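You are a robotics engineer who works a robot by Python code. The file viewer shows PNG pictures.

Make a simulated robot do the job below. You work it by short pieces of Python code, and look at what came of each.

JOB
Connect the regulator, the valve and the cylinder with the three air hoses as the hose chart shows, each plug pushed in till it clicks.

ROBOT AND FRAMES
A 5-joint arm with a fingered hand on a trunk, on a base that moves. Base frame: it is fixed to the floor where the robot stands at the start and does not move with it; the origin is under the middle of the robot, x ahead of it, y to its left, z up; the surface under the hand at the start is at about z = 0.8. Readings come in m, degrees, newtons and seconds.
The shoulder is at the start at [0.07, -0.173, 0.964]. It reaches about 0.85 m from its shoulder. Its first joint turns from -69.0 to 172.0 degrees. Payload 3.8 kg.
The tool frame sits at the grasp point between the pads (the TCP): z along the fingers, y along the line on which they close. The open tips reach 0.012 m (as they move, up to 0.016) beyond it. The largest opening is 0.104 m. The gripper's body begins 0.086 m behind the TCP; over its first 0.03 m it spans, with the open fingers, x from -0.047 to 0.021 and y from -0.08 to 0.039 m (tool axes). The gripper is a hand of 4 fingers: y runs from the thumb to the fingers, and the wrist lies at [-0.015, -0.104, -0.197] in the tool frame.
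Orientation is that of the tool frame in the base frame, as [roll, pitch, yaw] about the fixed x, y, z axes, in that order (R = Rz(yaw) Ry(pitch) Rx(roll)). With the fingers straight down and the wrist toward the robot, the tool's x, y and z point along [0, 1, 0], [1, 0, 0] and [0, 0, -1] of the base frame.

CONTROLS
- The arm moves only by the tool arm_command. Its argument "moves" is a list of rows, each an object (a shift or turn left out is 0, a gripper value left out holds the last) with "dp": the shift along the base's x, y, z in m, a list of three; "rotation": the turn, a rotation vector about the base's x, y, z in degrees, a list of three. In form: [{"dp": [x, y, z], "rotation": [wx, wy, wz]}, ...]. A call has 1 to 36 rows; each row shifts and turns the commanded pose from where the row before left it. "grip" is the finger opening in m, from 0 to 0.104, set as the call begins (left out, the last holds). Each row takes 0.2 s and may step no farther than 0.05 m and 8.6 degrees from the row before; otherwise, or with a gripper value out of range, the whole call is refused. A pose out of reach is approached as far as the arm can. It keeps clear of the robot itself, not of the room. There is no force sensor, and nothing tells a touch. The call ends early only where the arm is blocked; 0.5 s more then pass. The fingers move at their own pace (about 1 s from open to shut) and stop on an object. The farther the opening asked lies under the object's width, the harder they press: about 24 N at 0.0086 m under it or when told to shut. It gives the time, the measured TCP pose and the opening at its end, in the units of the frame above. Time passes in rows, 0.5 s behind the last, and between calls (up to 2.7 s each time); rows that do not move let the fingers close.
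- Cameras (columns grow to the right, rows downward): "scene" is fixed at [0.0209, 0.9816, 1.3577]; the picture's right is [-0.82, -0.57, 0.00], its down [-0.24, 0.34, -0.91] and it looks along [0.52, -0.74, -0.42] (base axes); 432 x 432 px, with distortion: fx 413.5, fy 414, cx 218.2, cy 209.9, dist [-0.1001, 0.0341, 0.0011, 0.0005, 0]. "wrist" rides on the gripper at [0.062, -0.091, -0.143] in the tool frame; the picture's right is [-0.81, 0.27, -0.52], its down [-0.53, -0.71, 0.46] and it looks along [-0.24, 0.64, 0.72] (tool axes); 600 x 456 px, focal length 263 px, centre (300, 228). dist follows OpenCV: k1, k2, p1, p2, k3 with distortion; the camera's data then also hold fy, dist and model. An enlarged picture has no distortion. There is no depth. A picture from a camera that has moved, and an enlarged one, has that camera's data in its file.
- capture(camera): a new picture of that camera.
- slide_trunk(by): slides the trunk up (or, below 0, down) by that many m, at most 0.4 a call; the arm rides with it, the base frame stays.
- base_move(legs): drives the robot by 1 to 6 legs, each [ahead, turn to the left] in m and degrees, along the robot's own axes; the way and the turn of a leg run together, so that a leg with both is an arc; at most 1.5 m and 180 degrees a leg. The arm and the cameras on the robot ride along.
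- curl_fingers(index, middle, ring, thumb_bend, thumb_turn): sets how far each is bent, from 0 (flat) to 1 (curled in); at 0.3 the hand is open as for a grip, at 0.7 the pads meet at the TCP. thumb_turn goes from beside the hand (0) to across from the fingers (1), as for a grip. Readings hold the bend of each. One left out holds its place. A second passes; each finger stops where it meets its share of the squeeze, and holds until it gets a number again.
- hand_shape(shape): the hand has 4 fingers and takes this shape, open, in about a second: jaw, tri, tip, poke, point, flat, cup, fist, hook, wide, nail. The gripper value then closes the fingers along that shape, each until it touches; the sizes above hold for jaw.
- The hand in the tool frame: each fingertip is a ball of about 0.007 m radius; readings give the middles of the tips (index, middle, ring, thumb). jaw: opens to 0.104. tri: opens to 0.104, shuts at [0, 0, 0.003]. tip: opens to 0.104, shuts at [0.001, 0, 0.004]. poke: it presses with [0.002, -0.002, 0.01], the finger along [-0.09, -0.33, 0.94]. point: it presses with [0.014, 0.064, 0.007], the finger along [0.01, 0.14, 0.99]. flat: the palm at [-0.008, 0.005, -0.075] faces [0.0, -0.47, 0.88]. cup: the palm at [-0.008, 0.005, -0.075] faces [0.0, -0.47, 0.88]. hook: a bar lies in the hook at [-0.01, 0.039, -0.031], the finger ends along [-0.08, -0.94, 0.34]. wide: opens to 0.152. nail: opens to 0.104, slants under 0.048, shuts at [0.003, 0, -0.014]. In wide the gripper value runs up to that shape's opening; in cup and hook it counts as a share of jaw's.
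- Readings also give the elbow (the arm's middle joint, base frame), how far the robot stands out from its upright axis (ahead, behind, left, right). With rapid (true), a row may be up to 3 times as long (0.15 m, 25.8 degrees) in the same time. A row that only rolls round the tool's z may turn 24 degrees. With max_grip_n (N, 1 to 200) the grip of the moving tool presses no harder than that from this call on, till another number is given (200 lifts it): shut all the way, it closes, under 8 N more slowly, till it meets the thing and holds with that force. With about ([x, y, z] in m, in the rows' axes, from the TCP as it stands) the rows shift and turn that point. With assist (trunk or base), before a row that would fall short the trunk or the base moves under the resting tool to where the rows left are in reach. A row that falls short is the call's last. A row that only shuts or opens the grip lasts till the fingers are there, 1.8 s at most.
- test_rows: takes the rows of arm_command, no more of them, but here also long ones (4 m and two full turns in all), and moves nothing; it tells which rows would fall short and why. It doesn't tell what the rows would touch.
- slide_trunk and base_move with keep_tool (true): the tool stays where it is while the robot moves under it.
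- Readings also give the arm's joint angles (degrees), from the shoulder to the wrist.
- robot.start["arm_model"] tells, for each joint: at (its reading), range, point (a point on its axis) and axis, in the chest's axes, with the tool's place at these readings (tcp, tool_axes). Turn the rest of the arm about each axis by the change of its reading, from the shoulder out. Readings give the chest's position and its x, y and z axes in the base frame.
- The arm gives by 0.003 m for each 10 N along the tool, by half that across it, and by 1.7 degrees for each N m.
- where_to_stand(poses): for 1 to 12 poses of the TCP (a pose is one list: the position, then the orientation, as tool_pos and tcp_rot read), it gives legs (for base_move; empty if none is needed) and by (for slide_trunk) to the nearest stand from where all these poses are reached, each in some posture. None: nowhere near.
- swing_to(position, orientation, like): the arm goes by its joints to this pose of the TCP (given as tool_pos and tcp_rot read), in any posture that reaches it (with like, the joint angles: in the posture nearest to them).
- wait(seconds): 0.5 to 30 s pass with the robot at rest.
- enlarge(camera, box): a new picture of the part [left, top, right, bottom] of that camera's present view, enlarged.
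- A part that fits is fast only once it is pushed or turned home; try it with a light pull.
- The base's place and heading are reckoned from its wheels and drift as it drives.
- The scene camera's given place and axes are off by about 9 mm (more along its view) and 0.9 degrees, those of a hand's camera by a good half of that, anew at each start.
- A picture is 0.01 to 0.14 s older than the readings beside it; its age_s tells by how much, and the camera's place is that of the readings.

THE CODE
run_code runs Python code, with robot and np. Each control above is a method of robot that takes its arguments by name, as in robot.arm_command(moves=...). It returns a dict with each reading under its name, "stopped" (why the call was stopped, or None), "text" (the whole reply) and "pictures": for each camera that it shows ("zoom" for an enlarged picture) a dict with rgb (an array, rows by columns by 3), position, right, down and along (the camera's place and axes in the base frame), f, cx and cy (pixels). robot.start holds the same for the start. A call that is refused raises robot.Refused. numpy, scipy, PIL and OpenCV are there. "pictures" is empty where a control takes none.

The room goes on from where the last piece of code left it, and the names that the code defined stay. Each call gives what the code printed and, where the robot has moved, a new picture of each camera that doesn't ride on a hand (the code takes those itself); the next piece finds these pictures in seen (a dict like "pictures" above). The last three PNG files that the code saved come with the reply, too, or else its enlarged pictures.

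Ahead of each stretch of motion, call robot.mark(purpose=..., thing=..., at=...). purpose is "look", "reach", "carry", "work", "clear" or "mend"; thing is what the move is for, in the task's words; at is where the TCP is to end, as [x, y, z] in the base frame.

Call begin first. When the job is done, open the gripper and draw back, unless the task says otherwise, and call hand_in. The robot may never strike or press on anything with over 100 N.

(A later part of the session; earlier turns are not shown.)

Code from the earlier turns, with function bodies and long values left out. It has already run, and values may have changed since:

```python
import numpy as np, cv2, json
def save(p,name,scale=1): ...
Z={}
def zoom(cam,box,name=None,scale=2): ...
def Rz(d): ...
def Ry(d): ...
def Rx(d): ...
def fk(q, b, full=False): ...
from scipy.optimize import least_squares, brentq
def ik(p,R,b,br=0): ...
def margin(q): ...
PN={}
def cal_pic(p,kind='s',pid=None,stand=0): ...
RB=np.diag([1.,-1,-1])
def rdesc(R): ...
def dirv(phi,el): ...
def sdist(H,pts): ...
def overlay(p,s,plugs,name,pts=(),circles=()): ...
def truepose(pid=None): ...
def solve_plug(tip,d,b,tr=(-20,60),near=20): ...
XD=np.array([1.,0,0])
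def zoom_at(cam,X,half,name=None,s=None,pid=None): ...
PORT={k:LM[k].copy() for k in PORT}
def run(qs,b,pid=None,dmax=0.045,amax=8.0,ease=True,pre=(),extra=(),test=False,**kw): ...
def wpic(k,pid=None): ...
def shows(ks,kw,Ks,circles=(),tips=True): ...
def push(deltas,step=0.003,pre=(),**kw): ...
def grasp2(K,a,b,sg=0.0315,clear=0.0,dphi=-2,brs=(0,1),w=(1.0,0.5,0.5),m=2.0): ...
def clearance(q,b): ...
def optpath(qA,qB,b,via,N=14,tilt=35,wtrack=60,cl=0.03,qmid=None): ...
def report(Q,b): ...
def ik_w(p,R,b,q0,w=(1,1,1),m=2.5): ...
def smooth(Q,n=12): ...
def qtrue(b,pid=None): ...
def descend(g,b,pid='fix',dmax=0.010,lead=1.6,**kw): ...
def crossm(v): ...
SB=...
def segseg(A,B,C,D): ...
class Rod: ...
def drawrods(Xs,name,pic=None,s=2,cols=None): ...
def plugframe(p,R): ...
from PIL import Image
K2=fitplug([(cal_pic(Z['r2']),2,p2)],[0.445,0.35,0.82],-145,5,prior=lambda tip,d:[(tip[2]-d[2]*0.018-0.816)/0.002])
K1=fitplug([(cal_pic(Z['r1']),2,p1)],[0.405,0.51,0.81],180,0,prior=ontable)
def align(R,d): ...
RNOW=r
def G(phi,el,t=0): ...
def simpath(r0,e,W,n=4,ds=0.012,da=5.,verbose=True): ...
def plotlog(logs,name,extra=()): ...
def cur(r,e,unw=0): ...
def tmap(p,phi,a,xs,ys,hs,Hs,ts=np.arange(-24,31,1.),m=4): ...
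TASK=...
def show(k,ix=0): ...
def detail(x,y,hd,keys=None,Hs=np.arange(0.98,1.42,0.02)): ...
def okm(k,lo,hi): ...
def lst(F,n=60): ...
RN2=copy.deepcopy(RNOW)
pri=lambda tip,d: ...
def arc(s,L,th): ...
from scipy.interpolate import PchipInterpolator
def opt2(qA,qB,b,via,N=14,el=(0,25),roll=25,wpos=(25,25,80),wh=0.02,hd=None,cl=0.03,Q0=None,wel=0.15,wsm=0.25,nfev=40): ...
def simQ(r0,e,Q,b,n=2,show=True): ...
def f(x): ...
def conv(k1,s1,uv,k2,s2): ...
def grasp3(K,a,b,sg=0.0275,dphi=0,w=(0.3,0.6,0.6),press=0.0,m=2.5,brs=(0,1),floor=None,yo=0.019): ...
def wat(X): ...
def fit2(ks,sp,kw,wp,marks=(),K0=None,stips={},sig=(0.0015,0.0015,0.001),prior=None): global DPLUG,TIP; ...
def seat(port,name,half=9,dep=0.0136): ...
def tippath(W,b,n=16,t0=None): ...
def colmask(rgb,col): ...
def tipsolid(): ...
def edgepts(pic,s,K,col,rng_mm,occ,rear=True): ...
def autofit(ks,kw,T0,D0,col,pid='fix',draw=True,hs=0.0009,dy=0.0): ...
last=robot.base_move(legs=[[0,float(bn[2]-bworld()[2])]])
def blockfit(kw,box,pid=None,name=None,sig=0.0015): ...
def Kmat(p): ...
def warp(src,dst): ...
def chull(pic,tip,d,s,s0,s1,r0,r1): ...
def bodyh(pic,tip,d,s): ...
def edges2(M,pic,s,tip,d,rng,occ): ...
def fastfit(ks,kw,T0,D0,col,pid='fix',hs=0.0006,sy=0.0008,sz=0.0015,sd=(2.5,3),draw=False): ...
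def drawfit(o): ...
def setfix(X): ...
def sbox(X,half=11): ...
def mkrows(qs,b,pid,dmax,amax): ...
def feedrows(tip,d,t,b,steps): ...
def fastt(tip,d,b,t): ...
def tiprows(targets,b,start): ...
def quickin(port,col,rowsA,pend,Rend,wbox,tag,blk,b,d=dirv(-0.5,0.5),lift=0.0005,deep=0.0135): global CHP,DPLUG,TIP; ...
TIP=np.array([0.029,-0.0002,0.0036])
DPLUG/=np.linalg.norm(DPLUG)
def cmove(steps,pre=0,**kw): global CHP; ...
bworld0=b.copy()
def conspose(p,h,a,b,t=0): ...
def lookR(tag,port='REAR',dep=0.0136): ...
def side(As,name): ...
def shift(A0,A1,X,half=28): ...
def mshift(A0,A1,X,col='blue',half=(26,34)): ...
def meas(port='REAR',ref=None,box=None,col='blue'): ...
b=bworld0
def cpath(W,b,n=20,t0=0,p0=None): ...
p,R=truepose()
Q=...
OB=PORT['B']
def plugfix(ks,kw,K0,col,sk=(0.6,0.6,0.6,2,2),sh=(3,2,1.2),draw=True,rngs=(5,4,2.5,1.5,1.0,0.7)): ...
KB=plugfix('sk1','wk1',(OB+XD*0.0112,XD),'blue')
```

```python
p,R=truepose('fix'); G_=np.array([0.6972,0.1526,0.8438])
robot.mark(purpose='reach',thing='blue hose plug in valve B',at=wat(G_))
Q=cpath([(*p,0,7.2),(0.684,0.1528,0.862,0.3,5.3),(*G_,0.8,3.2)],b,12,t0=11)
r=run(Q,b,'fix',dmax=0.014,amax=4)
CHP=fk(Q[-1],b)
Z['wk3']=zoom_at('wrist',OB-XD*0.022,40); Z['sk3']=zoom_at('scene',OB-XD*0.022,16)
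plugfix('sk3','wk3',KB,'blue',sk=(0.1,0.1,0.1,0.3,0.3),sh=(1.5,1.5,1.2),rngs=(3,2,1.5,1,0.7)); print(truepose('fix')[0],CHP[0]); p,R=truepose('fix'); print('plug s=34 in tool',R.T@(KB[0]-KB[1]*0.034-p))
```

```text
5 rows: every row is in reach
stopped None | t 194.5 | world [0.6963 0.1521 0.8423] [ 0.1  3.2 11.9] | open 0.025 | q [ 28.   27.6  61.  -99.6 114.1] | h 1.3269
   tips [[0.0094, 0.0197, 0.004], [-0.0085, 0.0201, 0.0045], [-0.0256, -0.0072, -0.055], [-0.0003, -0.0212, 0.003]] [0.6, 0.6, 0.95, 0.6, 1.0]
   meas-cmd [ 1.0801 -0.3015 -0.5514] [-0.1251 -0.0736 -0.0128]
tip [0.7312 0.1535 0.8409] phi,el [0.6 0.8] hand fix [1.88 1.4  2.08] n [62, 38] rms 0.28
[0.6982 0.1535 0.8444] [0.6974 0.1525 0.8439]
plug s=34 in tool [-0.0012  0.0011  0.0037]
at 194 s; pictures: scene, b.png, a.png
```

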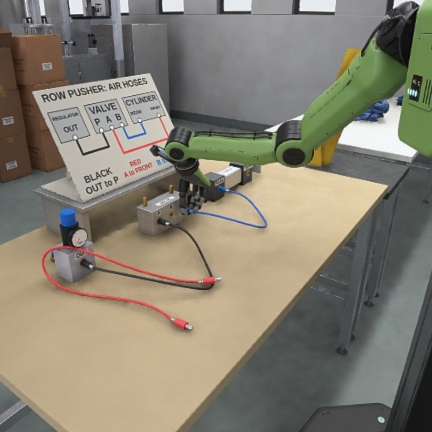

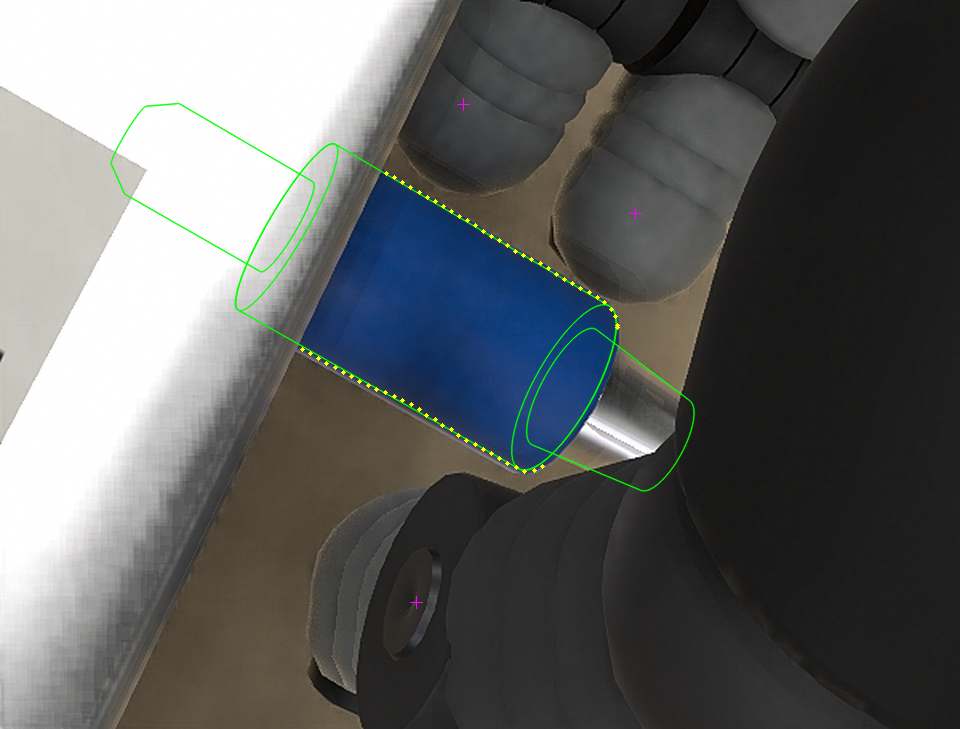

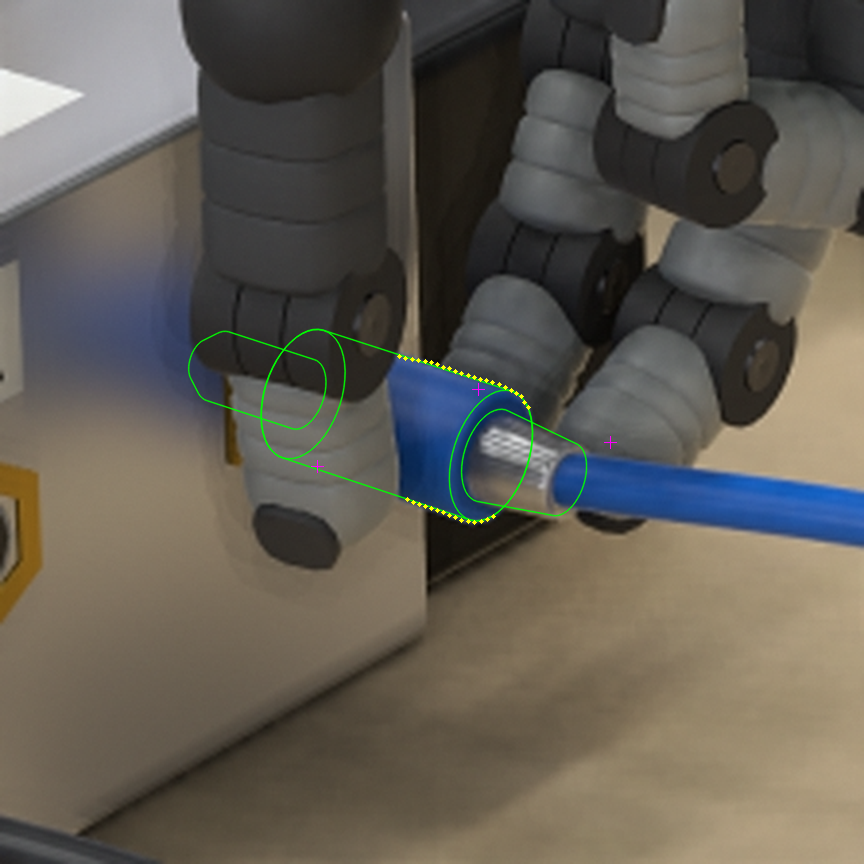

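```python
PN.pop('fix',None); BOXB=sbox(OB-XD*0.024,10); B0=zoom('scene',BOXB); XB=OB-XD*0.034+[0,0,-0.001]
robot.mark(purpose='work',thing='blue hose plug in valve B',at=wat([0.702,0.1526,0.8438]))
cmove([(-0.0005,-0.0003,0),(0,0,0),(0,0,0),(0,0,0),(0.0045,0.0002,0),(0.0045,0.0003,0),(0.0035,0.0002,0)],grip=0.0,max_grip_n=20)
B1=zoom('scene',BOXB); print(mshift(B0,B1,XB)); side([B0,B1],'c.png')
Z['wk4']=zoom_at('wrist',OB-XD*0.022,40); Z['sk4']=zoom_at('scene',OB-XD*0.022,16)
setfix(truepose()[0]+[0.0015,0.001,0.001]); shows('sk4','wk4',[(OB+XD*0.0138,XD)]); PN.pop('fix',None)
```

```text
stopped None | t 196.3 | world [0.7016 0.1501 0.8426] [-0.1  2.4 12.3] | open 0.009 | q [ 30.4  27.6  56.7 -98.2 113. ] | h 1.326
   tips [[0.0084, 0.0104, 0.0041], [-0.0096, 0.0112, 0.0046], [-0.0252, -0.0062, -0.064], [-0.001, -0.0123, 0.0029]] [0.67, 0.67, 1.0, 0.66, 1.0]
   meas-cmd [-6.7143 -2.356   0.2732] [-0.3681  0.8496 -0.2828]
   commanded [0.7094 0.1529 0.8439] [ 0.1  3.1 12.8] lag mm [-7.8 -2.8 -1.3] chest ['chest position: [0.0194, 0.2046, 1.326]']
[ 1.95 -0.  ]
at 196 s; pictures: scene, c.png, a.png, b.png
```

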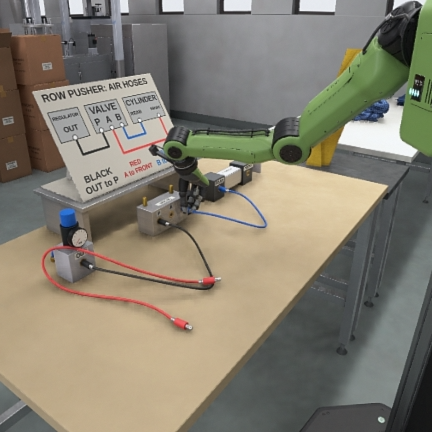

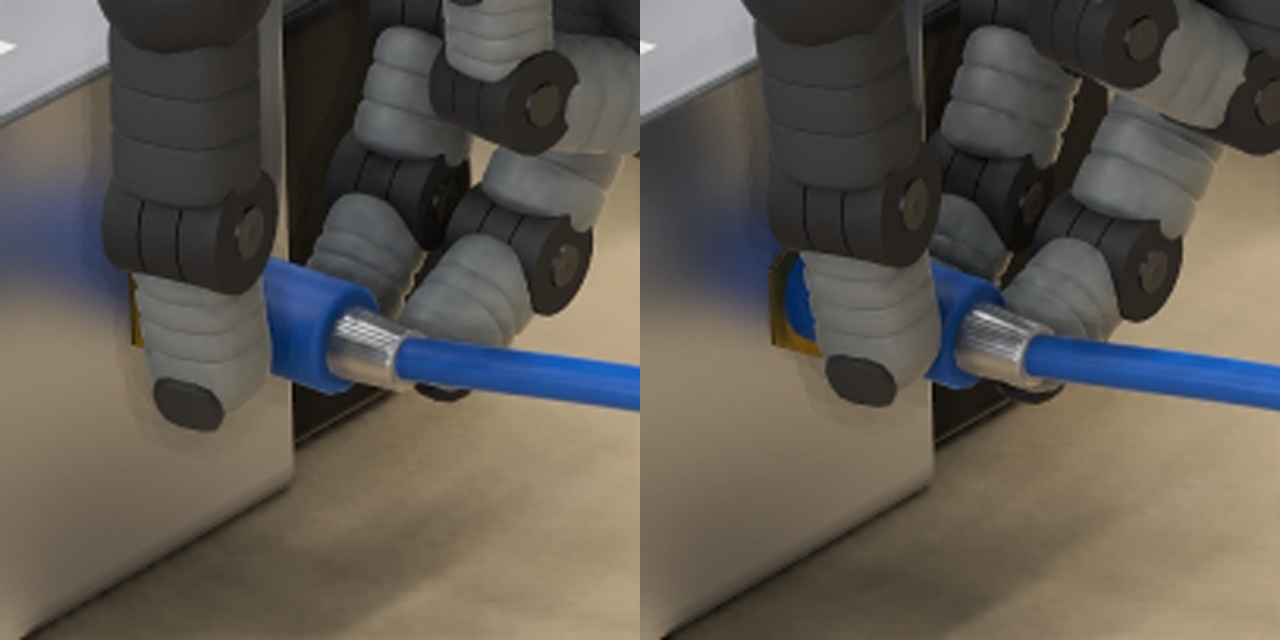

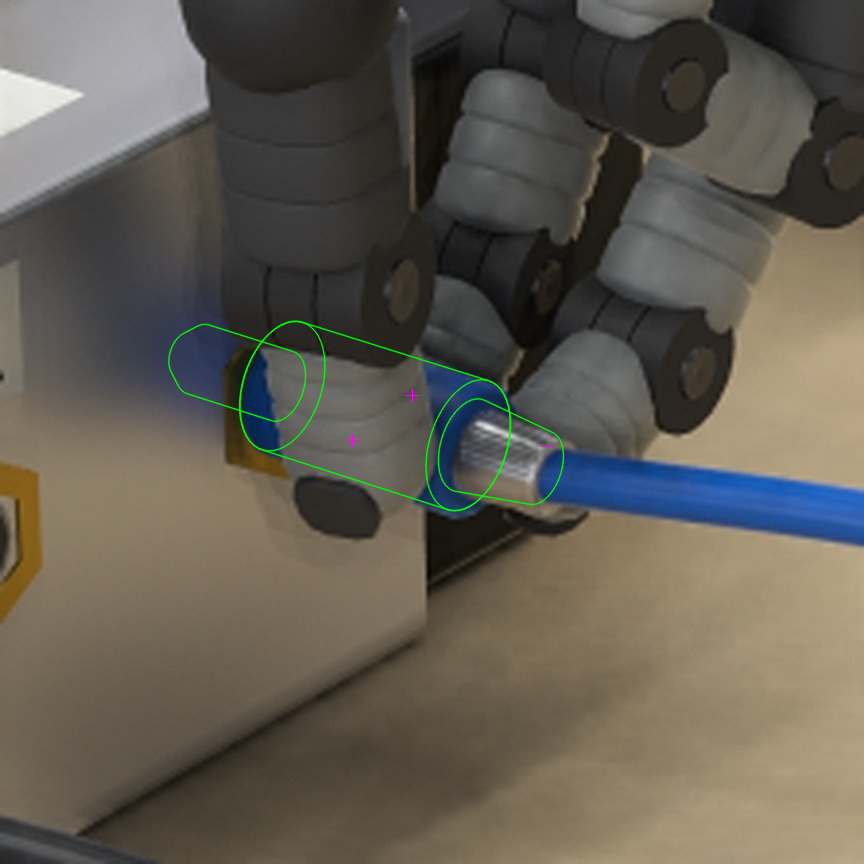

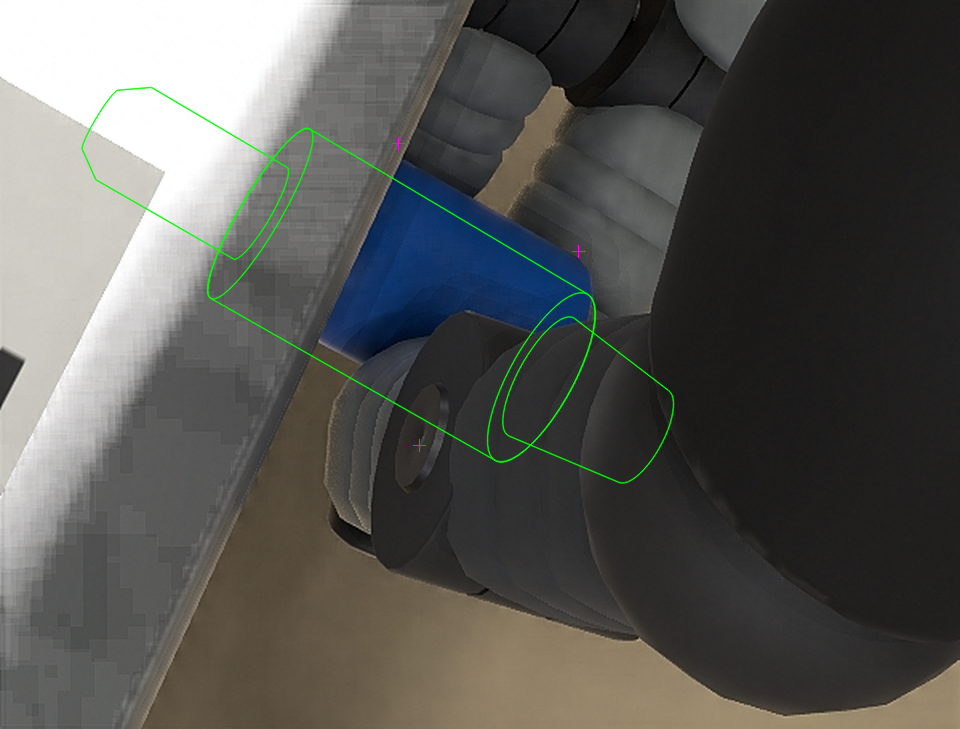

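```python
cmove([(0.002,0.0006,0)])
B2=zoom('scene',BOXB); print('more press:',mshift(B1,B2,XB))
cmove([(-0.0048,-0.0005,0),(-0.0048,-0.0004,0),(-0.0045,-0.0004,0)])
B3=zoom('scene',BOXB); print('pull:',mshift(B2,B3,XB)); side([B2,B3],'c.png')
```

```text
stopped None | t 196.6 | world [0.7019 0.15   0.8426] [ 0.1  2.2 12.3] | open 0.0084 | q [ 30.5  27.6  56.3 -97.9 112.8] | h 1.3254
   tips [[0.0084, 0.0104, 0.0041], [-0.0096, 0.0112, 0.0046], [-0.0244, -0.0049, -0.066], [-0.0022, -0.012, 0.0019]] [0.67, 0.67, 1.0, 0.66, 1.0]
   meas-cmd [-1.7623 -0.7023 -0.0025] [-0.1492  0.123   0.2232]
   commanded [0.7114 0.1535 0.8439] [ 0.1  3.1 13. ] lag mm [-9.5 -3.5 -1.3] chest ['chest position: [0.0192, 0.2053, 1.3254]']
more press: [ 0.15 -0.  ]
stopped None | t 197.6 | world [0.6988 0.1518 0.843 ] [-0.1  3.2 11.9] | open 0.0081 | q [ 28.2  27.7  60.6 -99.5 114. ] | h 1.3255
   tips [[0.0088, 0.0117, 0.004], [-0.0082, 0.0103, 0.0044], [-0.025, -0.0045, -0.066], [0.0012, -0.0125, 0.002]] [0.66, 0.67, 1.0, 0.66, 1.0]
   meas-cmd [11.038   2.9436  0.4139] [ 0.507  -0.9374 -0.1066]
   commanded [0.6973 0.1522 0.8439] [ 0.1  3.1 12. ] lag mm [ 1.4 -0.4 -0.9] chest ['chest position: [0.0226, 0.2043, 1.3255]']
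pull: [ 0.6 -0. ]
at 198 s; pictures: scene, c.png
```

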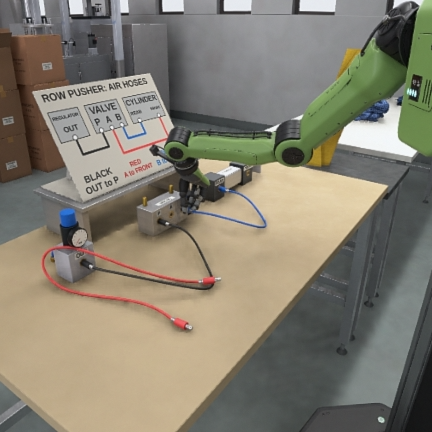

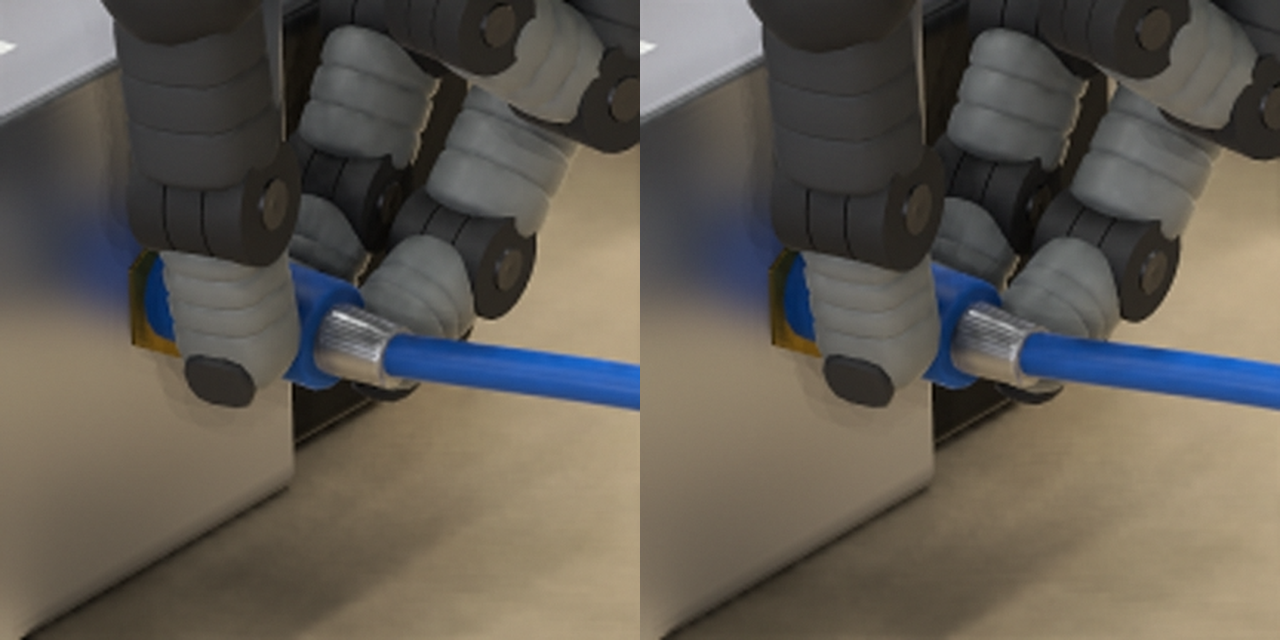

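```python
robot.mark(purpose='clear',thing='blue hose plug in valve B',at=wat([0.664,0.16,0.885]))
cmove([(0.0017,0.0002,0)])
p,R=truepose()
Q=cpath([(*p,0.6,3.2),(0.692,0.152,0.856,0.3,4.3),(0.678,0.154,0.874,0,6),(0.662,0.16,0.888,0,9)],b,12,t0=12); report(Q[::3]+[Q[-1]],b)
r=run(Q,b,None,dmax=0.02,amax=5,grip=0.027,pre=[{'dp':[0,0,0]}]*2)
Z['wk5']=zoom_at('wrist',OB-XD*0.015,45,'a.png'); Z['wk6']=zoom_at('wrist',PORT['P']-XD*0.015,50,'b.png'); Z['wk7']=robot.capture(camera='wrist')['pictures']['wrist']; save(Z['wk7'],'c.png',1.6)
```

```text
stopped None | t 198.0 | world [0.6991 0.1517 0.8429] [ 0.   3.2 12. ] | open 0.0081 | q [ 28.4  27.7  60.3 -99.4 114. ] | h 1.3255
   tips [[0.0088, 0.0117, 0.004], [-0.0082, 0.0103, 0.0044], [-0.025, -0.0045, -0.066], [0.0012, -0.0125, 0.002]] [0.66, 0.67, 1.0, 0.66, 1.0]
   meas-cmd [-1.3901 -0.2526 -0.099 ] [0.0063 0.0212 0.0742]
   commanded [0.699  0.1524 0.8439] [ 0.1  3.1 12.1] lag mm [ 0.1 -0.7 -1. ] chest ['chest position: [0.0222, 0.2043, 1.3255]']
[ 29.  28.  60. -99. 114.] [0.699 0.152 0.843] [-0.  3. 12.] elbow [0.41 0.1  1.08] clear 0.001
[  27.   28.   66. -103.  115.] [0.692 0.152 0.856] [-1.  4. 11.] elbow [0.4  0.09 1.07] clear 0.009
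[  24.   28.   72. -107.  117.] [0.682 0.153 0.87 ] [-1.  5. 11.] elbow [0.4  0.09 1.07] clear 0.022
[  22.   28.   79. -110.  119.] [0.671 0.156 0.881] [-1.  7. 11.] elbow [0.39 0.08 1.06] clear 0.038
[  20.   28.   83. -111.  121.] [0.662 0.16  0.888] [-2.  9. 11.] elbow [0.38 0.07 1.05] clear 0.048
7 rows: every row is in reach
stopped None | t 200.7 | world [0.6611 0.1602 0.8886] [-1.7  8.7 11. ] | open 0.0291 | q [  19.4   28.3   83.8 -111.6  121.1] | h 1.3254
   tips [[0.0087, 0.0217, 0.0038], [-0.0082, 0.0214, 0.0026], [-0.0249, -0.0071, -0.056], [0.0004, -0.0218, 0.0033]] [0.59, 0.6, 0.95, 0.58, 1.0]
   meas-cmd [-1.0985  0.2847  0.4185] [-0.0848  0.1775  0.0072]
at 201 s; pictures: scene, a.png, b.png, c.png
```

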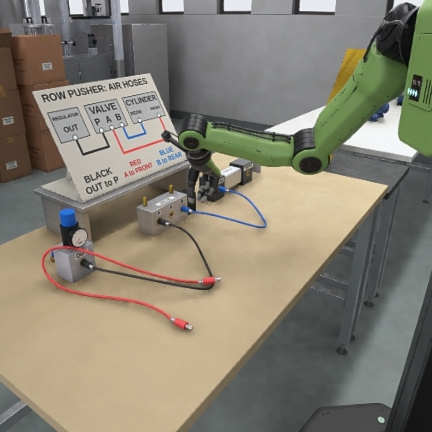

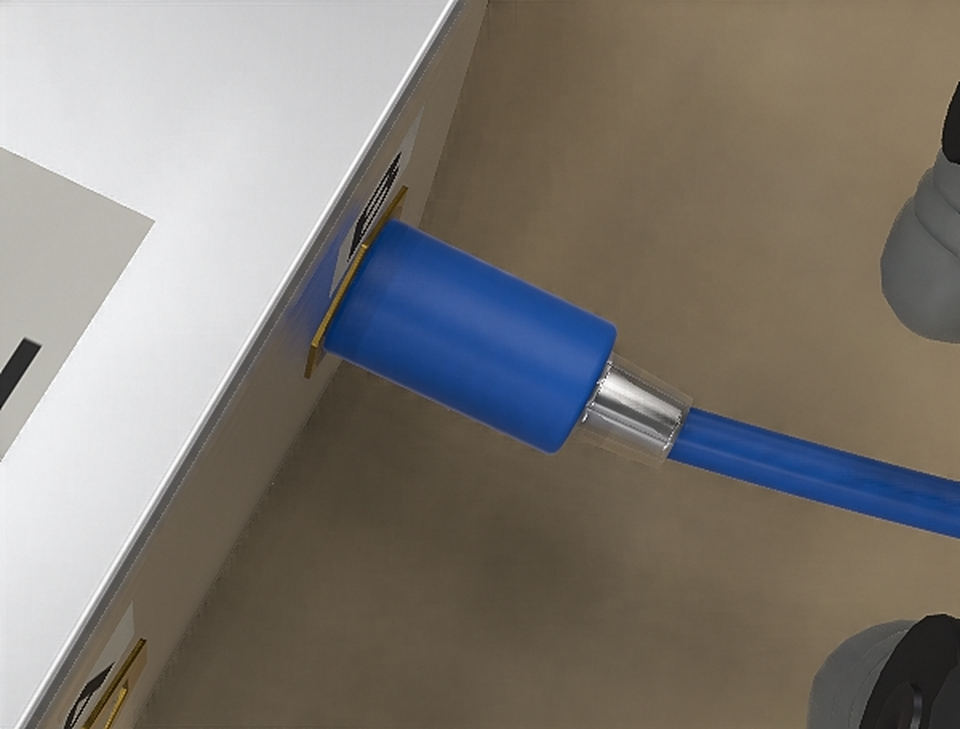

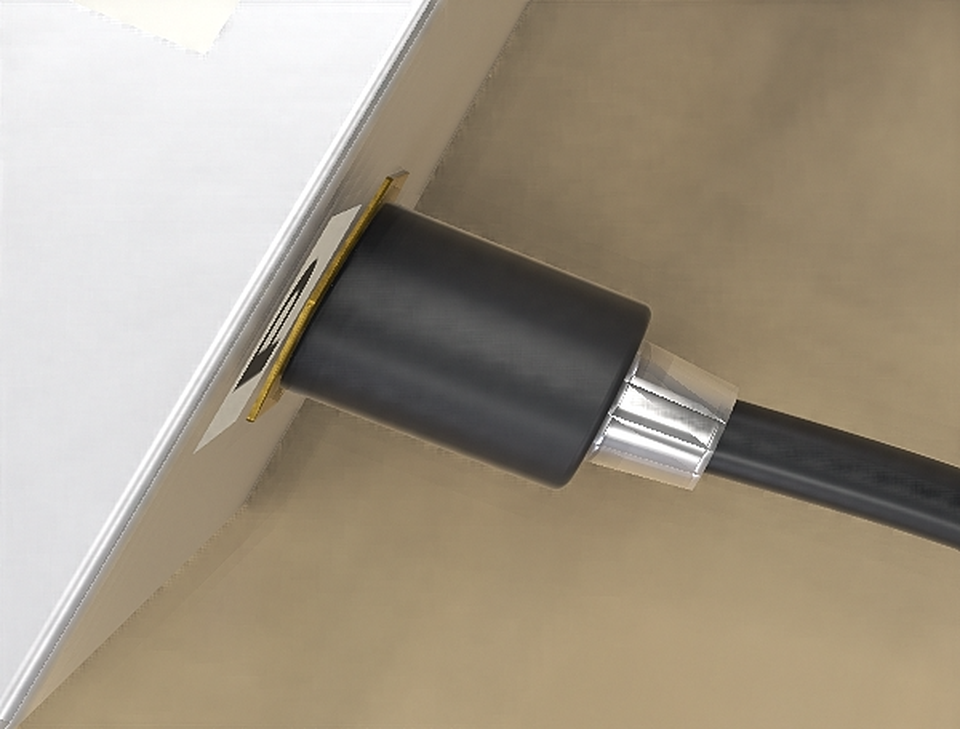

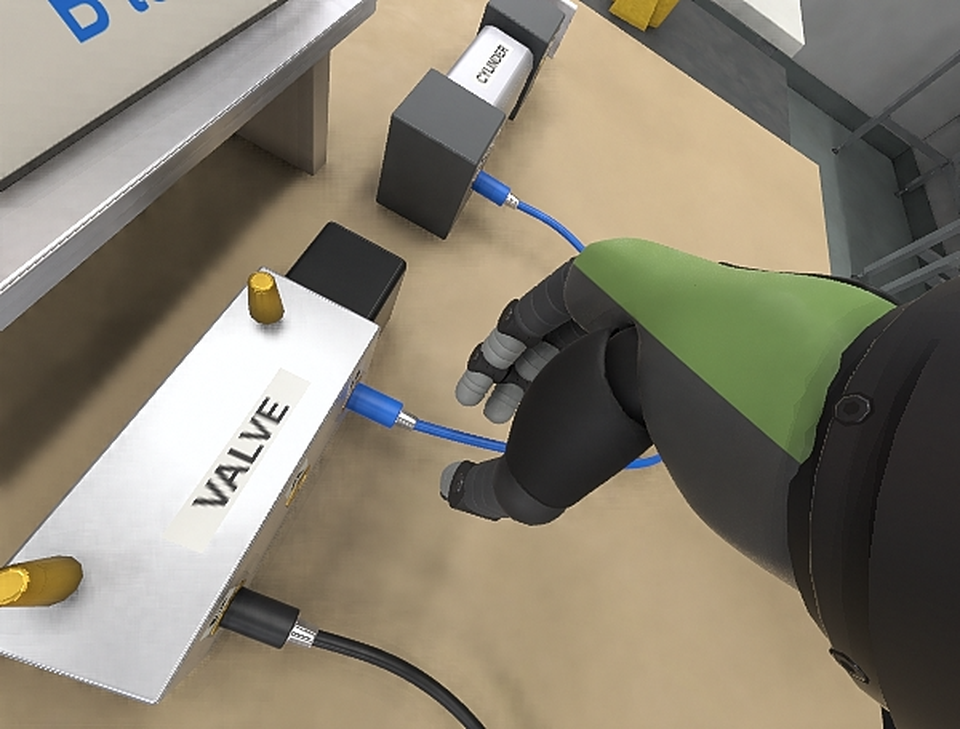

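```python
print(TIP,DPLUG,K1,K2)
save(zoom('scene',[30,200,240,345]),'a.png',2.2)
save(zoom_at('scene',np.array([0.465,0.372,0.815]),22),'b.png',2)
```

```text
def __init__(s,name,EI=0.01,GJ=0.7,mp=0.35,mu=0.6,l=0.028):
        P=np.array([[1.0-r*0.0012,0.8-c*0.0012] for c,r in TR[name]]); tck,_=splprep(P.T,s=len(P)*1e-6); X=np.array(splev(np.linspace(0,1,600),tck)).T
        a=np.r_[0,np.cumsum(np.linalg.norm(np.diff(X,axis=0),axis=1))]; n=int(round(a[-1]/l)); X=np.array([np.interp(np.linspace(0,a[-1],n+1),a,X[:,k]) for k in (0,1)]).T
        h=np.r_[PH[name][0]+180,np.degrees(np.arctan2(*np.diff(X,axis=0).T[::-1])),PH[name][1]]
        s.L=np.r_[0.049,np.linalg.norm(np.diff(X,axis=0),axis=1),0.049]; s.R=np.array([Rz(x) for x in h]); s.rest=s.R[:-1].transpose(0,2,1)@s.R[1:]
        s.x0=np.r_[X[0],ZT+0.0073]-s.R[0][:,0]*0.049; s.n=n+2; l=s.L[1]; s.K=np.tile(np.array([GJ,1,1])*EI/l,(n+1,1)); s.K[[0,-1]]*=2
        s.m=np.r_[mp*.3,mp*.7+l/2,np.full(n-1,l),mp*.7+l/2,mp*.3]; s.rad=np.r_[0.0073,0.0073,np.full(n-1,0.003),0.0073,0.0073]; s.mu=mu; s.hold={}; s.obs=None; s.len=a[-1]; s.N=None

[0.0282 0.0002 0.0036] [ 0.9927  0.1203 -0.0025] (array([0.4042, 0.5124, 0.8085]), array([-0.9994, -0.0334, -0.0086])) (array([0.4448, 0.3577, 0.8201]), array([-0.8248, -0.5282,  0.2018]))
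at 201 s; pictures: a.png, b.png
```

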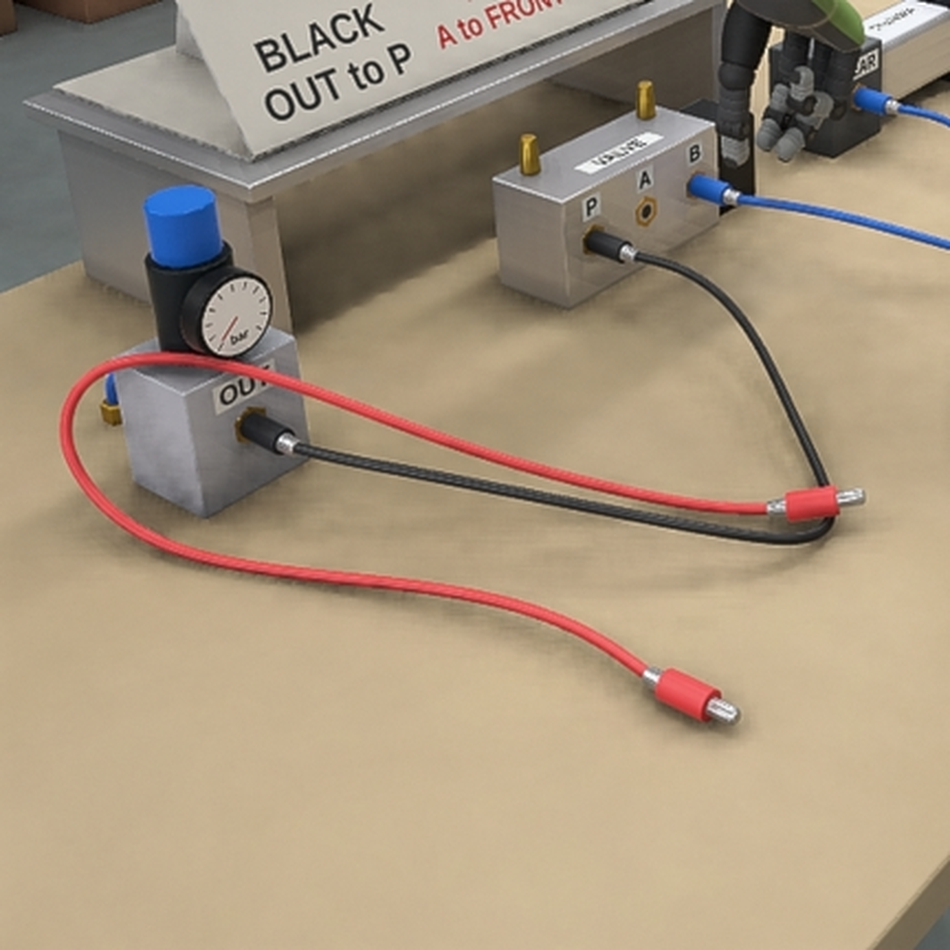

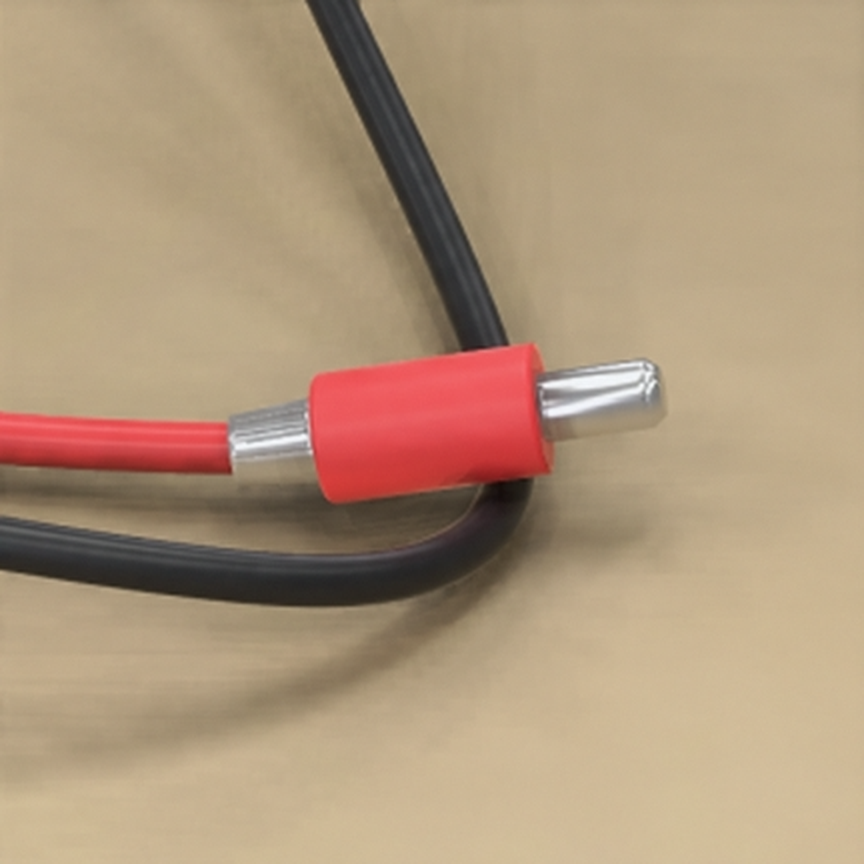

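```python
xs=np.arange(-0.1,0.06,0.03); ys=np.arange(-0.3,0.62,0.04); hs=np.arange(-20,130,4.); Hs=np.arange(0.9,1.46,0.03)
Tr=tmap((0.470,0.374,0.818),213,11,xs,ys,hs,Hs,ts=np.arange(-10,11,2.))
TF=tmap((0.708,-0.2156,0.845),0,4,xs,ys,hs,Hs,ts=np.arange(-24,31,3.)); TF0=tmap((0.675,-0.2156,0.847),0,4,xs,ys,hs,Hs,ts=np.arange(-24,31,3.))
okr=~np.isnan(Tr); okF=~np.isnan(TF)&~np.isnan(TF0)
print('single',(okr&okF).sum(),'with slide',(okr.any(3)&okF.any(3)).sum())
for i,x in enumerate(xs):
    for j,y in enumerate(ys):
        a=hs[okr[i,j].any(1)]; c=hs[okF[i,j].any(1)]
        if len(a) and len(c) and i>=3: print(round(x,2),round(y,2),'pick hd',a.min(),a.max(),'FRONT hd',c.min(),c.max())
```

```text
single 3 with slide 9
-0.01 -0.22 pick hd 104.0 104.0 FRONT hd 28.0 72.0
-0.01 -0.18 pick hd 96.0 104.0 FRONT hd 24.0 68.0
-0.01 -0.14 pick hd 88.0 112.0 FRONT hd 20.0 68.0
-0.01 -0.1 pick hd 84.0 104.0 FRONT hd 16.0 64.0
-0.01 -0.06 pick hd 80.0 96.0 FRONT hd 12.0 60.0
-0.01 -0.02 pick hd 76.0 128.0 FRONT hd 12.0 60.0
-0.01 0.02 pick hd 72.0 104.0 FRONT hd 8.0 56.0
-0.01 0.06 pick hd 68.0 124.0 FRONT hd 8.0 56.0
-0.01 0.1 pick hd 64.0 88.0 FRONT hd 8.0 48.0
-0.01 0.14 pick hd 60.0 76.0 FRONT hd 12.0 48.0
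-0.01 0.18 pick hd 56.0 128.0 FRONT hd 20.0 44.0
-0.01 0.22 pick hd 52.0 68.0 FRONT hd 24.0 44.0
-0.01 0.26 pick hd 48.0 64.0 FRONT hd 28.0 44.0
-0.01 0.3 pick hd 40.0 60.0 FRONT hd 40.0 40.0
-0.01 0.34 pick hd 36.0 48.0 FRONT hd 40.0 40.0
0.02 -0.26 pick hd 112.0 124.0 FRONT hd 28.0 76.0
0.02 -0.22 pick hd 100.0 128.0 FRONT hd 24.0 72.0
0.02 -0.18 pick hd 92.0 128.0 FRONT hd 20.0 68.0
0.02 -0.14 pick hd 88.0 124.0 FRONT hd 20.0 68.0
0.02 -0.1 pick hd 84.0 100.0 FRONT hd 16.0 64.0
0.02 -0.06 pick hd 80.0 124.0 FRONT hd 12.0 64.0
0.02 -0.02 pick hd 76.0 128.0 FRONT hd 8.0 60.0
0.02 0.02 pick hd 72.0 88.0 FRONT hd 4.0 56.0
0.02 0.06 pick hd 68.0 128.0 FRONT hd 4.0 56.0
0.02 0.1 pick hd 64.0 120.0 FRONT hd 4.0 52.0
0.02 0.14 pick hd 60.0 96.0 FRONT hd 4.0 48.0
0.02 0.18 pick hd 56.0 76.0 FRONT hd 8.0 48.0
0.02 0.22 pick hd 52.0 72.0 FRONT hd 12.0 60.0
0.02 0.26 pick hd 44.0 128.0 FRONT hd 20.0 40.0
0.02 0.3 pick hd 40.0 64.0 FRONT hd 24.0 40.0
0.02 0.34 pick hd 36.0 48.0 FRONT hd 36.0 40.0
0.02 0.38 pick hd 32.0 44.0 FRONT hd 36.0 36.0
0.05 -0.3 pick hd 116.0 124.0 FRONT hd 32.0 80.0
0.05 -0.22 pick hd 100.0 112.0 FRONT hd 24.0 72.0
0.05 -0.18 pick hd 92.0 128.0 FRONT hd 20.0 72.0
0.05 -0.14 pick hd 88.0 128.0 FRONT hd 16.0 68.0
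0.05 -0.1 pick hd 84.0 128.0 FRONT hd 16.0 64.0
0.05 -0.06 pick hd 80.0 128.0 FRONT hd 12.0 64.0
0.05 -0.02 pick hd 76.0 120.0 FRONT hd 8.0 60.0
0.05 0.02 pick hd 72.0 128.0 FRONT hd 4.0 56.0
0.05 0.06 pick hd 68.0 120.0 FRONT hd 0.0 56.0
0.05 0.1 pick hd 64.0 128.0 FRONT hd 0.0 52.0
0.05 0.14 pick hd 60.0 124.0 FRONT hd -4.0 48.0
0.05 0.18 pick hd 56.0 76.0 FRONT hd -4.0 48.0
0.05 0.22 pick hd 52.0 124.0 FRONT hd 0.0 40.0
0.05 0.26 pick hd 44.0 128.0 FRONT hd 8.0 36.0
0.05 0.3 pick hd 40.0 52.0 FRONT hd 12.0 36.0
0.05 0.34 pick hd 36.0 48.0 FRONT hd 20.0 32.0
0.05 0.38 pick hd 32.0 40.0 FRONT hd 24.0 32.0
0.05 0.42 pick hd 28.0 36.0 FRONT hd 32.0 32.0
at 201 s; pictures: none, as the robot has not moved
```

```python
Hs=np.arange(1.08,1.32,0.02)
TASK['F0']=((0.675,-0.2157,0.847),0,4); TASK['F']=((0.708,-0.2157,0.845),0,4); TASK['F1']=((0.64,-0.21,0.90),0,12)
for hd in (12,16,20,24,28,32,36): detail(0.018,0.205,hd,['F1','F0','F'],Hs)
for hd in (56,58,60,62,64,66,70):
    out=[]
    for h in np.arange(1.08,1.30,0.01):
        b_=np.array([0.018,0.205,hd,h])
        try: g=grasp3(K2,11.6,b_,sg=0.0295)
        except Exception as e: continue
        if abs(g[3][2])<4 and g[4]<0.6: out.append((round(h,2),g[2].round(),g[3],g[4]))
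    for o in out: print(hd,*o)
```

```text
stand 0.018 0.205 12
     108 110 112 114 116 118 120 122 124 126 128 130
F1     .   .   .   .   2   2   2   2   3   3   4   5
F0    13  12  11  11  11  11  11  11  12  12  13  14
F     21  20  19  18  18  18  19   .   .   .   .   .
stand 0.018 0.205 16
     108 110 112 114 116 118 120 122 124 126 128 130
F1     .   .   .   .  -4  -4  -4  -3  -3  -2  -1   0
F0     .   6   6   5   5   5   6   6   7   7   8   9
F     15  14  13  12  12  12  12  13  14   .   .   .
stand 0.018 0.205 20
     108 110 112 114 116 118 120 122 124 126 128 130
F1     .   .   .   .   . -10 -10  -9  -8  -7  -6  -5
F0     .   0  -1  -1  -1   0   0   1   1   2   3   4
F      8   7   6   6   6   6   6   7   8   9   .   .
stand 0.018 0.205 24
     108 110 112 114 116 118 120 122 124 126 128 130
F1     .   .   .   .   . -17 -16 -15 -14 -13 -11 -10
F0     .  -8  -8  -8  -7  -7  -6  -5  -4  -3  -2  -1
F      1   0   0  -1   0   0   0   1   2   3   5   8
stand 0.018 0.205 28
     108 110 112 114 116 118 120 122 124 126 128 130
F1     .   .   .   .   .   . -23 -22 -20 -19 -17 -15
F0     . -16 -15 -15 -14 -13 -12 -11 -10  -8  -7  -6
F     -7  -8  -8  -8  -7  -7  -6  -5  -4  -2  -1   1
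stand 0.018 0.205 32
     108 110 112 114 116 118 120 122 124 126 128 130
F1     .   .   .   .   .   .   .   .   .   . -23 -21
F0     .   .   . -22 -21 -20 -19 -17 -16 -14 -12 -11
F    -17 -16 -16 -15 -14 -13 -12 -11 -10  -8  -6  -4
stand 0.018 0.205 36
     108 110 112 114 116 118 120 122 124 126 128 130
F1     .   .   .   .   .   .   .   .   .   .   .   .
F0     .   .   .   .   .   .   . -23 -22 -20 -18 -16
F      .   .   . -23 -22 -20 -19 -17 -16 -14 -12  -9
56 1.11 [-46. 124. 106.  38.  78.] [-146.3   13.4   -3.6] 0.12
56 1.12 [-47. 125. 107.  35.  78.] [-146.9   12.3   -1.5] 0.02
56 1.13 [-49. 127. 108.  31.  78.] [-147.6   11.2    0.8] 0.01
56 1.14 [-50. 129. 109.  28.  79.] [-148.1   10.2    3.7] 0.09
58 1.14 [-50. 121. 105.  35.  76.] [-146.5   13.    -3.1] 0.08
58 1.15 [-51. 123. 106.  32.  76.] [-147.3   11.8   -0.5] 0.0
58 1.16 [-53. 125. 107.  28.  76.] [-147.8   10.6    2.6] 0.04
60 1.16 [-52. 117. 103.  35.  73.] [-146.4   13.2   -3.7] 0.11
60 1.17 [-54. 119. 105.  31.  73.] [-147.2   12.    -0.9] 0.01
60 1.18 [-55. 122. 106.  26.  74.] [-147.8   10.7    2.6] 0.04
62 1.18 [-55. 115. 102.  34.  71.] [-146.5   13.1   -3.5] 0.09
62 1.19 [-56. 117. 104.  29.  72.] [-147.3   11.7   -0.3] 0.0
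62 1.2 [-58. 120. 105.  24.  73.] [-147.9   10.4    3.6] 0.08
64 1.2 [-57. 112. 101.  32.  70.] [-146.8   12.6   -2.4] 0.04
64 1.21 [-59. 115. 103.  26.  70.] [-147.6   11.1    1.4] 0.01
66 1.22 [-59. 111. 101.  28.  68.] [-147.3   11.7   -0.3] 0.0
70 1.24 [-61. 104.  98.  31.  65.] [-146.9   12.6   -2.2] 0.04
70 1.25 [-63. 107. 100.  25.  66.] [-147.8   10.7    2.2] 0.04
at 201 s; pictures: none, as the robot has not moved
```

```python
import time
TIP=np.array([0.0295,0,0.003]); DPLUG=np.array([1.,0,0])
b1=np.array([0.018,0.205,60,1.17]); b2=np.array([0.018,0.205,20,1.17])
g=grasp3(K2,11.6,b1,sg=0.0295); qA=g[2]; print(g)
OF=PORT['FRONT']; o=solve_plug(OF-XD*0.012,dirv(0,2),b2,tr=(-14,14),near=0); qB=o[1]; print(o)
print(SB); print(RN2.plug(1)[0],RN2.plug(0)[0],RN2.hold.keys(),RN2.len, None if RN2.obs is None else len(RN2.obs[0]))
drawrods([RN2.nodes(),RNOW.nodes()],'a.png')
# which plug directions can the arm give at mid positions?
for X in [(0.44,0.36,1.0),(0.44,0.36,1.2),(0.52,0.33,1.2),(0.58,0.32,1.2)]:
    print('TCP',X)
    for el in (10,25,40,55):
        s=''
        for h in range(210,0,-15):
            best=None
            for br in (0,1):
                prev=None
                for t in np.arange(-60,61,4.):
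                    q,e=ik(np.array(X),Rz(h)@Ry(-el)@Rx(t)@RB,b1,br)
                    if q is not None and np.isfinite(e) and prev is not None and prev*e<=0 and margin(q)>2 and q[2]>18 and (best is None or abs(t)<abs(best)): best=t
                    prev=e if q is not None else None
            s+='   .' if best is None else '%4d'%best
        print('  el',el,s)
print('       ',''.join('%4d'%h for h in range(210,0,-15)))
```

```text
(array([0.4698, 0.3736, 0.8177]), array([[-0.8222, -0.5392, -0.1824],
       [-0.5302,  0.842 , -0.0992],
       [ 0.2071,  0.0151, -0.9782]]), array([-53.5995, 119.3661, 104.6095,  30.826 ,  73.4826]), array([-147.2,   12. ,   -0.9]), np.float64(0.01))
(1.0814661121271278, array([  35.3928,   45.0965,   63.0884, -100.7271,   82.8841]))
[(array([0.72 , 0.478, 0.7  ]), array([0.778, 0.547, 0.876])), (array([0.72 , 0.492, 0.7  ]), array([0.768, 0.532, 0.963])), (array([0.72, 0.08, 0.7 ]), array([0.78 , 0.278, 0.876])), (array([ 0.72, -0.25,  0.7 ]), array([0.78 , 0.   , 0.876])), (array([ 0.81, -0.04,  0.7 ]), array([1.05, 0.42, 0.93])), (array([0.713, 0.499, 0.886]), array([0.735, 0.526, 0.925]))]
[0.4448 0.3577 0.8201] [0.4036 0.5115 0.8087] dict_keys([1]) 0.7316172183878307 39
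TCP (0.44, 0.36, 1.0)
  el 10    .   .   .   .   .   .   .   .   .   .   .   .   .   .
  el 25    .   .   .   .   .   .   .   .   .   .   .   .   .   .
  el 40    .   .   .   .   .   .   .   .   .   .   .   .   .   .
  el 55  -16  16   .  52  60   .   .   .   .   .   .   .   .   .
TCP (0.44, 0.36, 1.2)
  el 10    .   .   .   .   .   .   .   .   .   .   .   .   .   .
  el 25    .   .   .   .   .   .   .   .   .   .   .   .   .   .
  el 40    .   .   .   .   .   .   .   .   .   .   .   .   .   .
  el 55  -16   4  24  40  52   .   .   .   .   .   .   .   .   .
TCP (0.52, 0.33, 1.2)
  el 10    .   .   .   .   .   .   .   .   .   .   .   .   .   .
  el 25    .   .   .   .   .   .   .   .   .   .   .   .   .   .
  el 40    .   .   .   .   .   .   .   .   .   .   .   .   .   .
  el 55  -20   0  24   .   .   .   .   .   .   .   .   .   .   .
TCP (0.58, 0.32, 1.2)
  el 10    .   .   .   .   .   .   .   .   .   .   .   .   .   .
  el 25    .   .   .   .   .   .   .   .   .   .   .   .   .   .
  el 40  -32   .   .   .   .   .   .   .   .   .   .   .   .   .
  el 55  -36 -16   4  20  36  48   .   .   .   .   .   .   .   .
         210 195 180 165 150 135 120 105  90  75  60  45  30  15
at 201 s; pictures: a.png
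```

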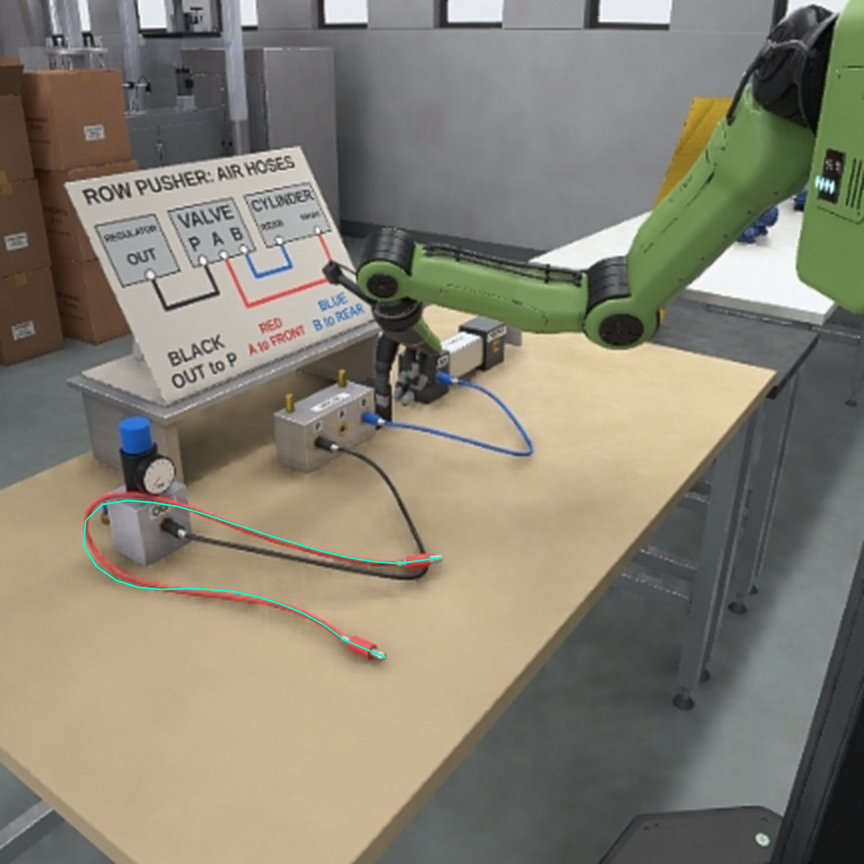

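```python
for f in np.linspace(0,1,11):
    q=qA+(qB-qA)*f
    p,R,pts,_=fk(q,b1,True); p2,R2=fk(q,b2)
    print(round(f,1),q.round(),'b1',p.round(2),np.round(rdesc(R)),'z',R[:,2].round(2),'elbow',pts[2].round(2),'| b2',p2.round(2),np.round(rdesc(R2))[0])
print(robot.start['arm_model'])
```

```text
0.0 [-54. 119. 105.  31.  73.] b1 [0.47 0.37 0.82] [-147.   12.   -1.] z [-0.18 -0.1  -0.98] elbow [0.53 0.16 1.25] | b2 [0.47 0.04 0.82] 173.0
0.1 [-45. 112. 100.  18.  74.] b1 [0.57 0.41 0.84] [-164.   -5.   -5.] z [ 0.06  0.1  -0.99] elbow [0.53 0.12 1.24] | b2 [0.58 0.01 0.84] 156.0
0.2 [-36. 105.  96.   5.  75.] b1 [0.68 0.43 0.89] [177. -17. -13.] z [ 0.29  0.21 -0.93] elbow [0.52 0.08 1.22] | b2 [ 0.67 -0.05  0.89] 137.0
0.3 [-27.  97.  92.  -9.  76.] b1 [0.77 0.41 0.94] [154. -21. -23.] z [ 0.48  0.23 -0.84] elbow [0.51 0.05 1.19] | b2 [ 0.72 -0.12  0.94] 114.0
0.4 [-18.  90.  88. -22.  77.] b1 [0.84 0.36 0.97] [131. -19. -33.] z [ 0.61  0.18 -0.77] elbow [0.51 0.04 1.16] | b2 [ 0.75 -0.2   0.97] 91.0
0.5 [ -9.  82.  84. -35.  78.] b1 [0.89 0.31 0.99] [111. -12. -40.] z [ 0.67  0.09 -0.74] elbow [0.5  0.03 1.12] | b2 [ 0.75 -0.27  0.99] 71.0
0.6 [ -0.  75.  80. -48.  79.] b1 [0.91 0.26 0.97] [ 93.  -3. -40.] z [ 0.64 -0.   -0.77] elbow [0.5  0.04 1.08] | b2 [ 0.74 -0.32  0.97] 53.0
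0.7 [  9.  67.  76. -61.  80.] b1 [0.91 0.23 0.94] [ 77.   5. -33.] z [ 0.55 -0.06 -0.83] elbow [0.5  0.07 1.05] | b2 [ 0.72 -0.34  0.94] 37.0
0.8 [ 18.  60.  71. -74.  81.] b1 [0.89 0.23 0.9 ] [ 62.   8. -23.] z [ 0.41 -0.07 -0.91] elbow [0.49 0.1  1.02] | b2 [ 0.7  -0.33  0.9 ] 22.0
0.9 [ 26.  53.  67. -88.  82.] b1 [0.85 0.26 0.86] [ 49.   7. -11.] z [ 0.22 -0.03 -0.97] elbow [0.49 0.15 1.  ] | b2 [ 0.69 -0.29  0.86] 9.0
1.0 [  35.   45.   63. -101.   83.] b1 [0.8  0.31 0.84] [40.  2.  1.] z [ 0.01  0.04 -1.  ] elbow [0.49 0.2  0.99] | b2 [ 0.68 -0.22  0.84] 0.0
{'at': [131.7, 3.57, 0.0, 20.47, 0.0, -115.17, -3.55], 'range': [[-66.0, 170.0], [-23.0, 147.0], [0.0, 0.0], [2.0, 144.0], [0.0, 0.0], [-115.0, 115.0], [-172.0, 172.0]], 'point': [[0.07, -0.1003, 0.0001], [0.07, -0.1694, 0.0001], [0.1459, -0.1758, 0.0677], [0.3033, -0.1906, 0.2476], [0.3717, -0.1965, 0.3139], [0.4614, -0.2077, 0.4841], [0.4945, -0.2075, 0.4402]], 'axis': [[0.0, -1.0, 0.0001], [0.6652, -0.0001, -0.7467], [0.0, 0.0, 0.0], [-0.0465, -0.9981, -0.0413], [0.0, 0.0, 0.0], [-0.0465, -0.9981, -0.0413], [0.6019, 0.005, -0.7985]], 'slides': [False, False, False, False, False, False, False], 'tcp': [0.5659, -0.1916, 0.287], 'tool_axes': [[-0.0029, 1.0, 0.0041], [1.0, 0.0029, 0.0002], [0.0002, 0.0041, -1.0]]}
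at 201 s; pictures: none, as the robot has not moved
```

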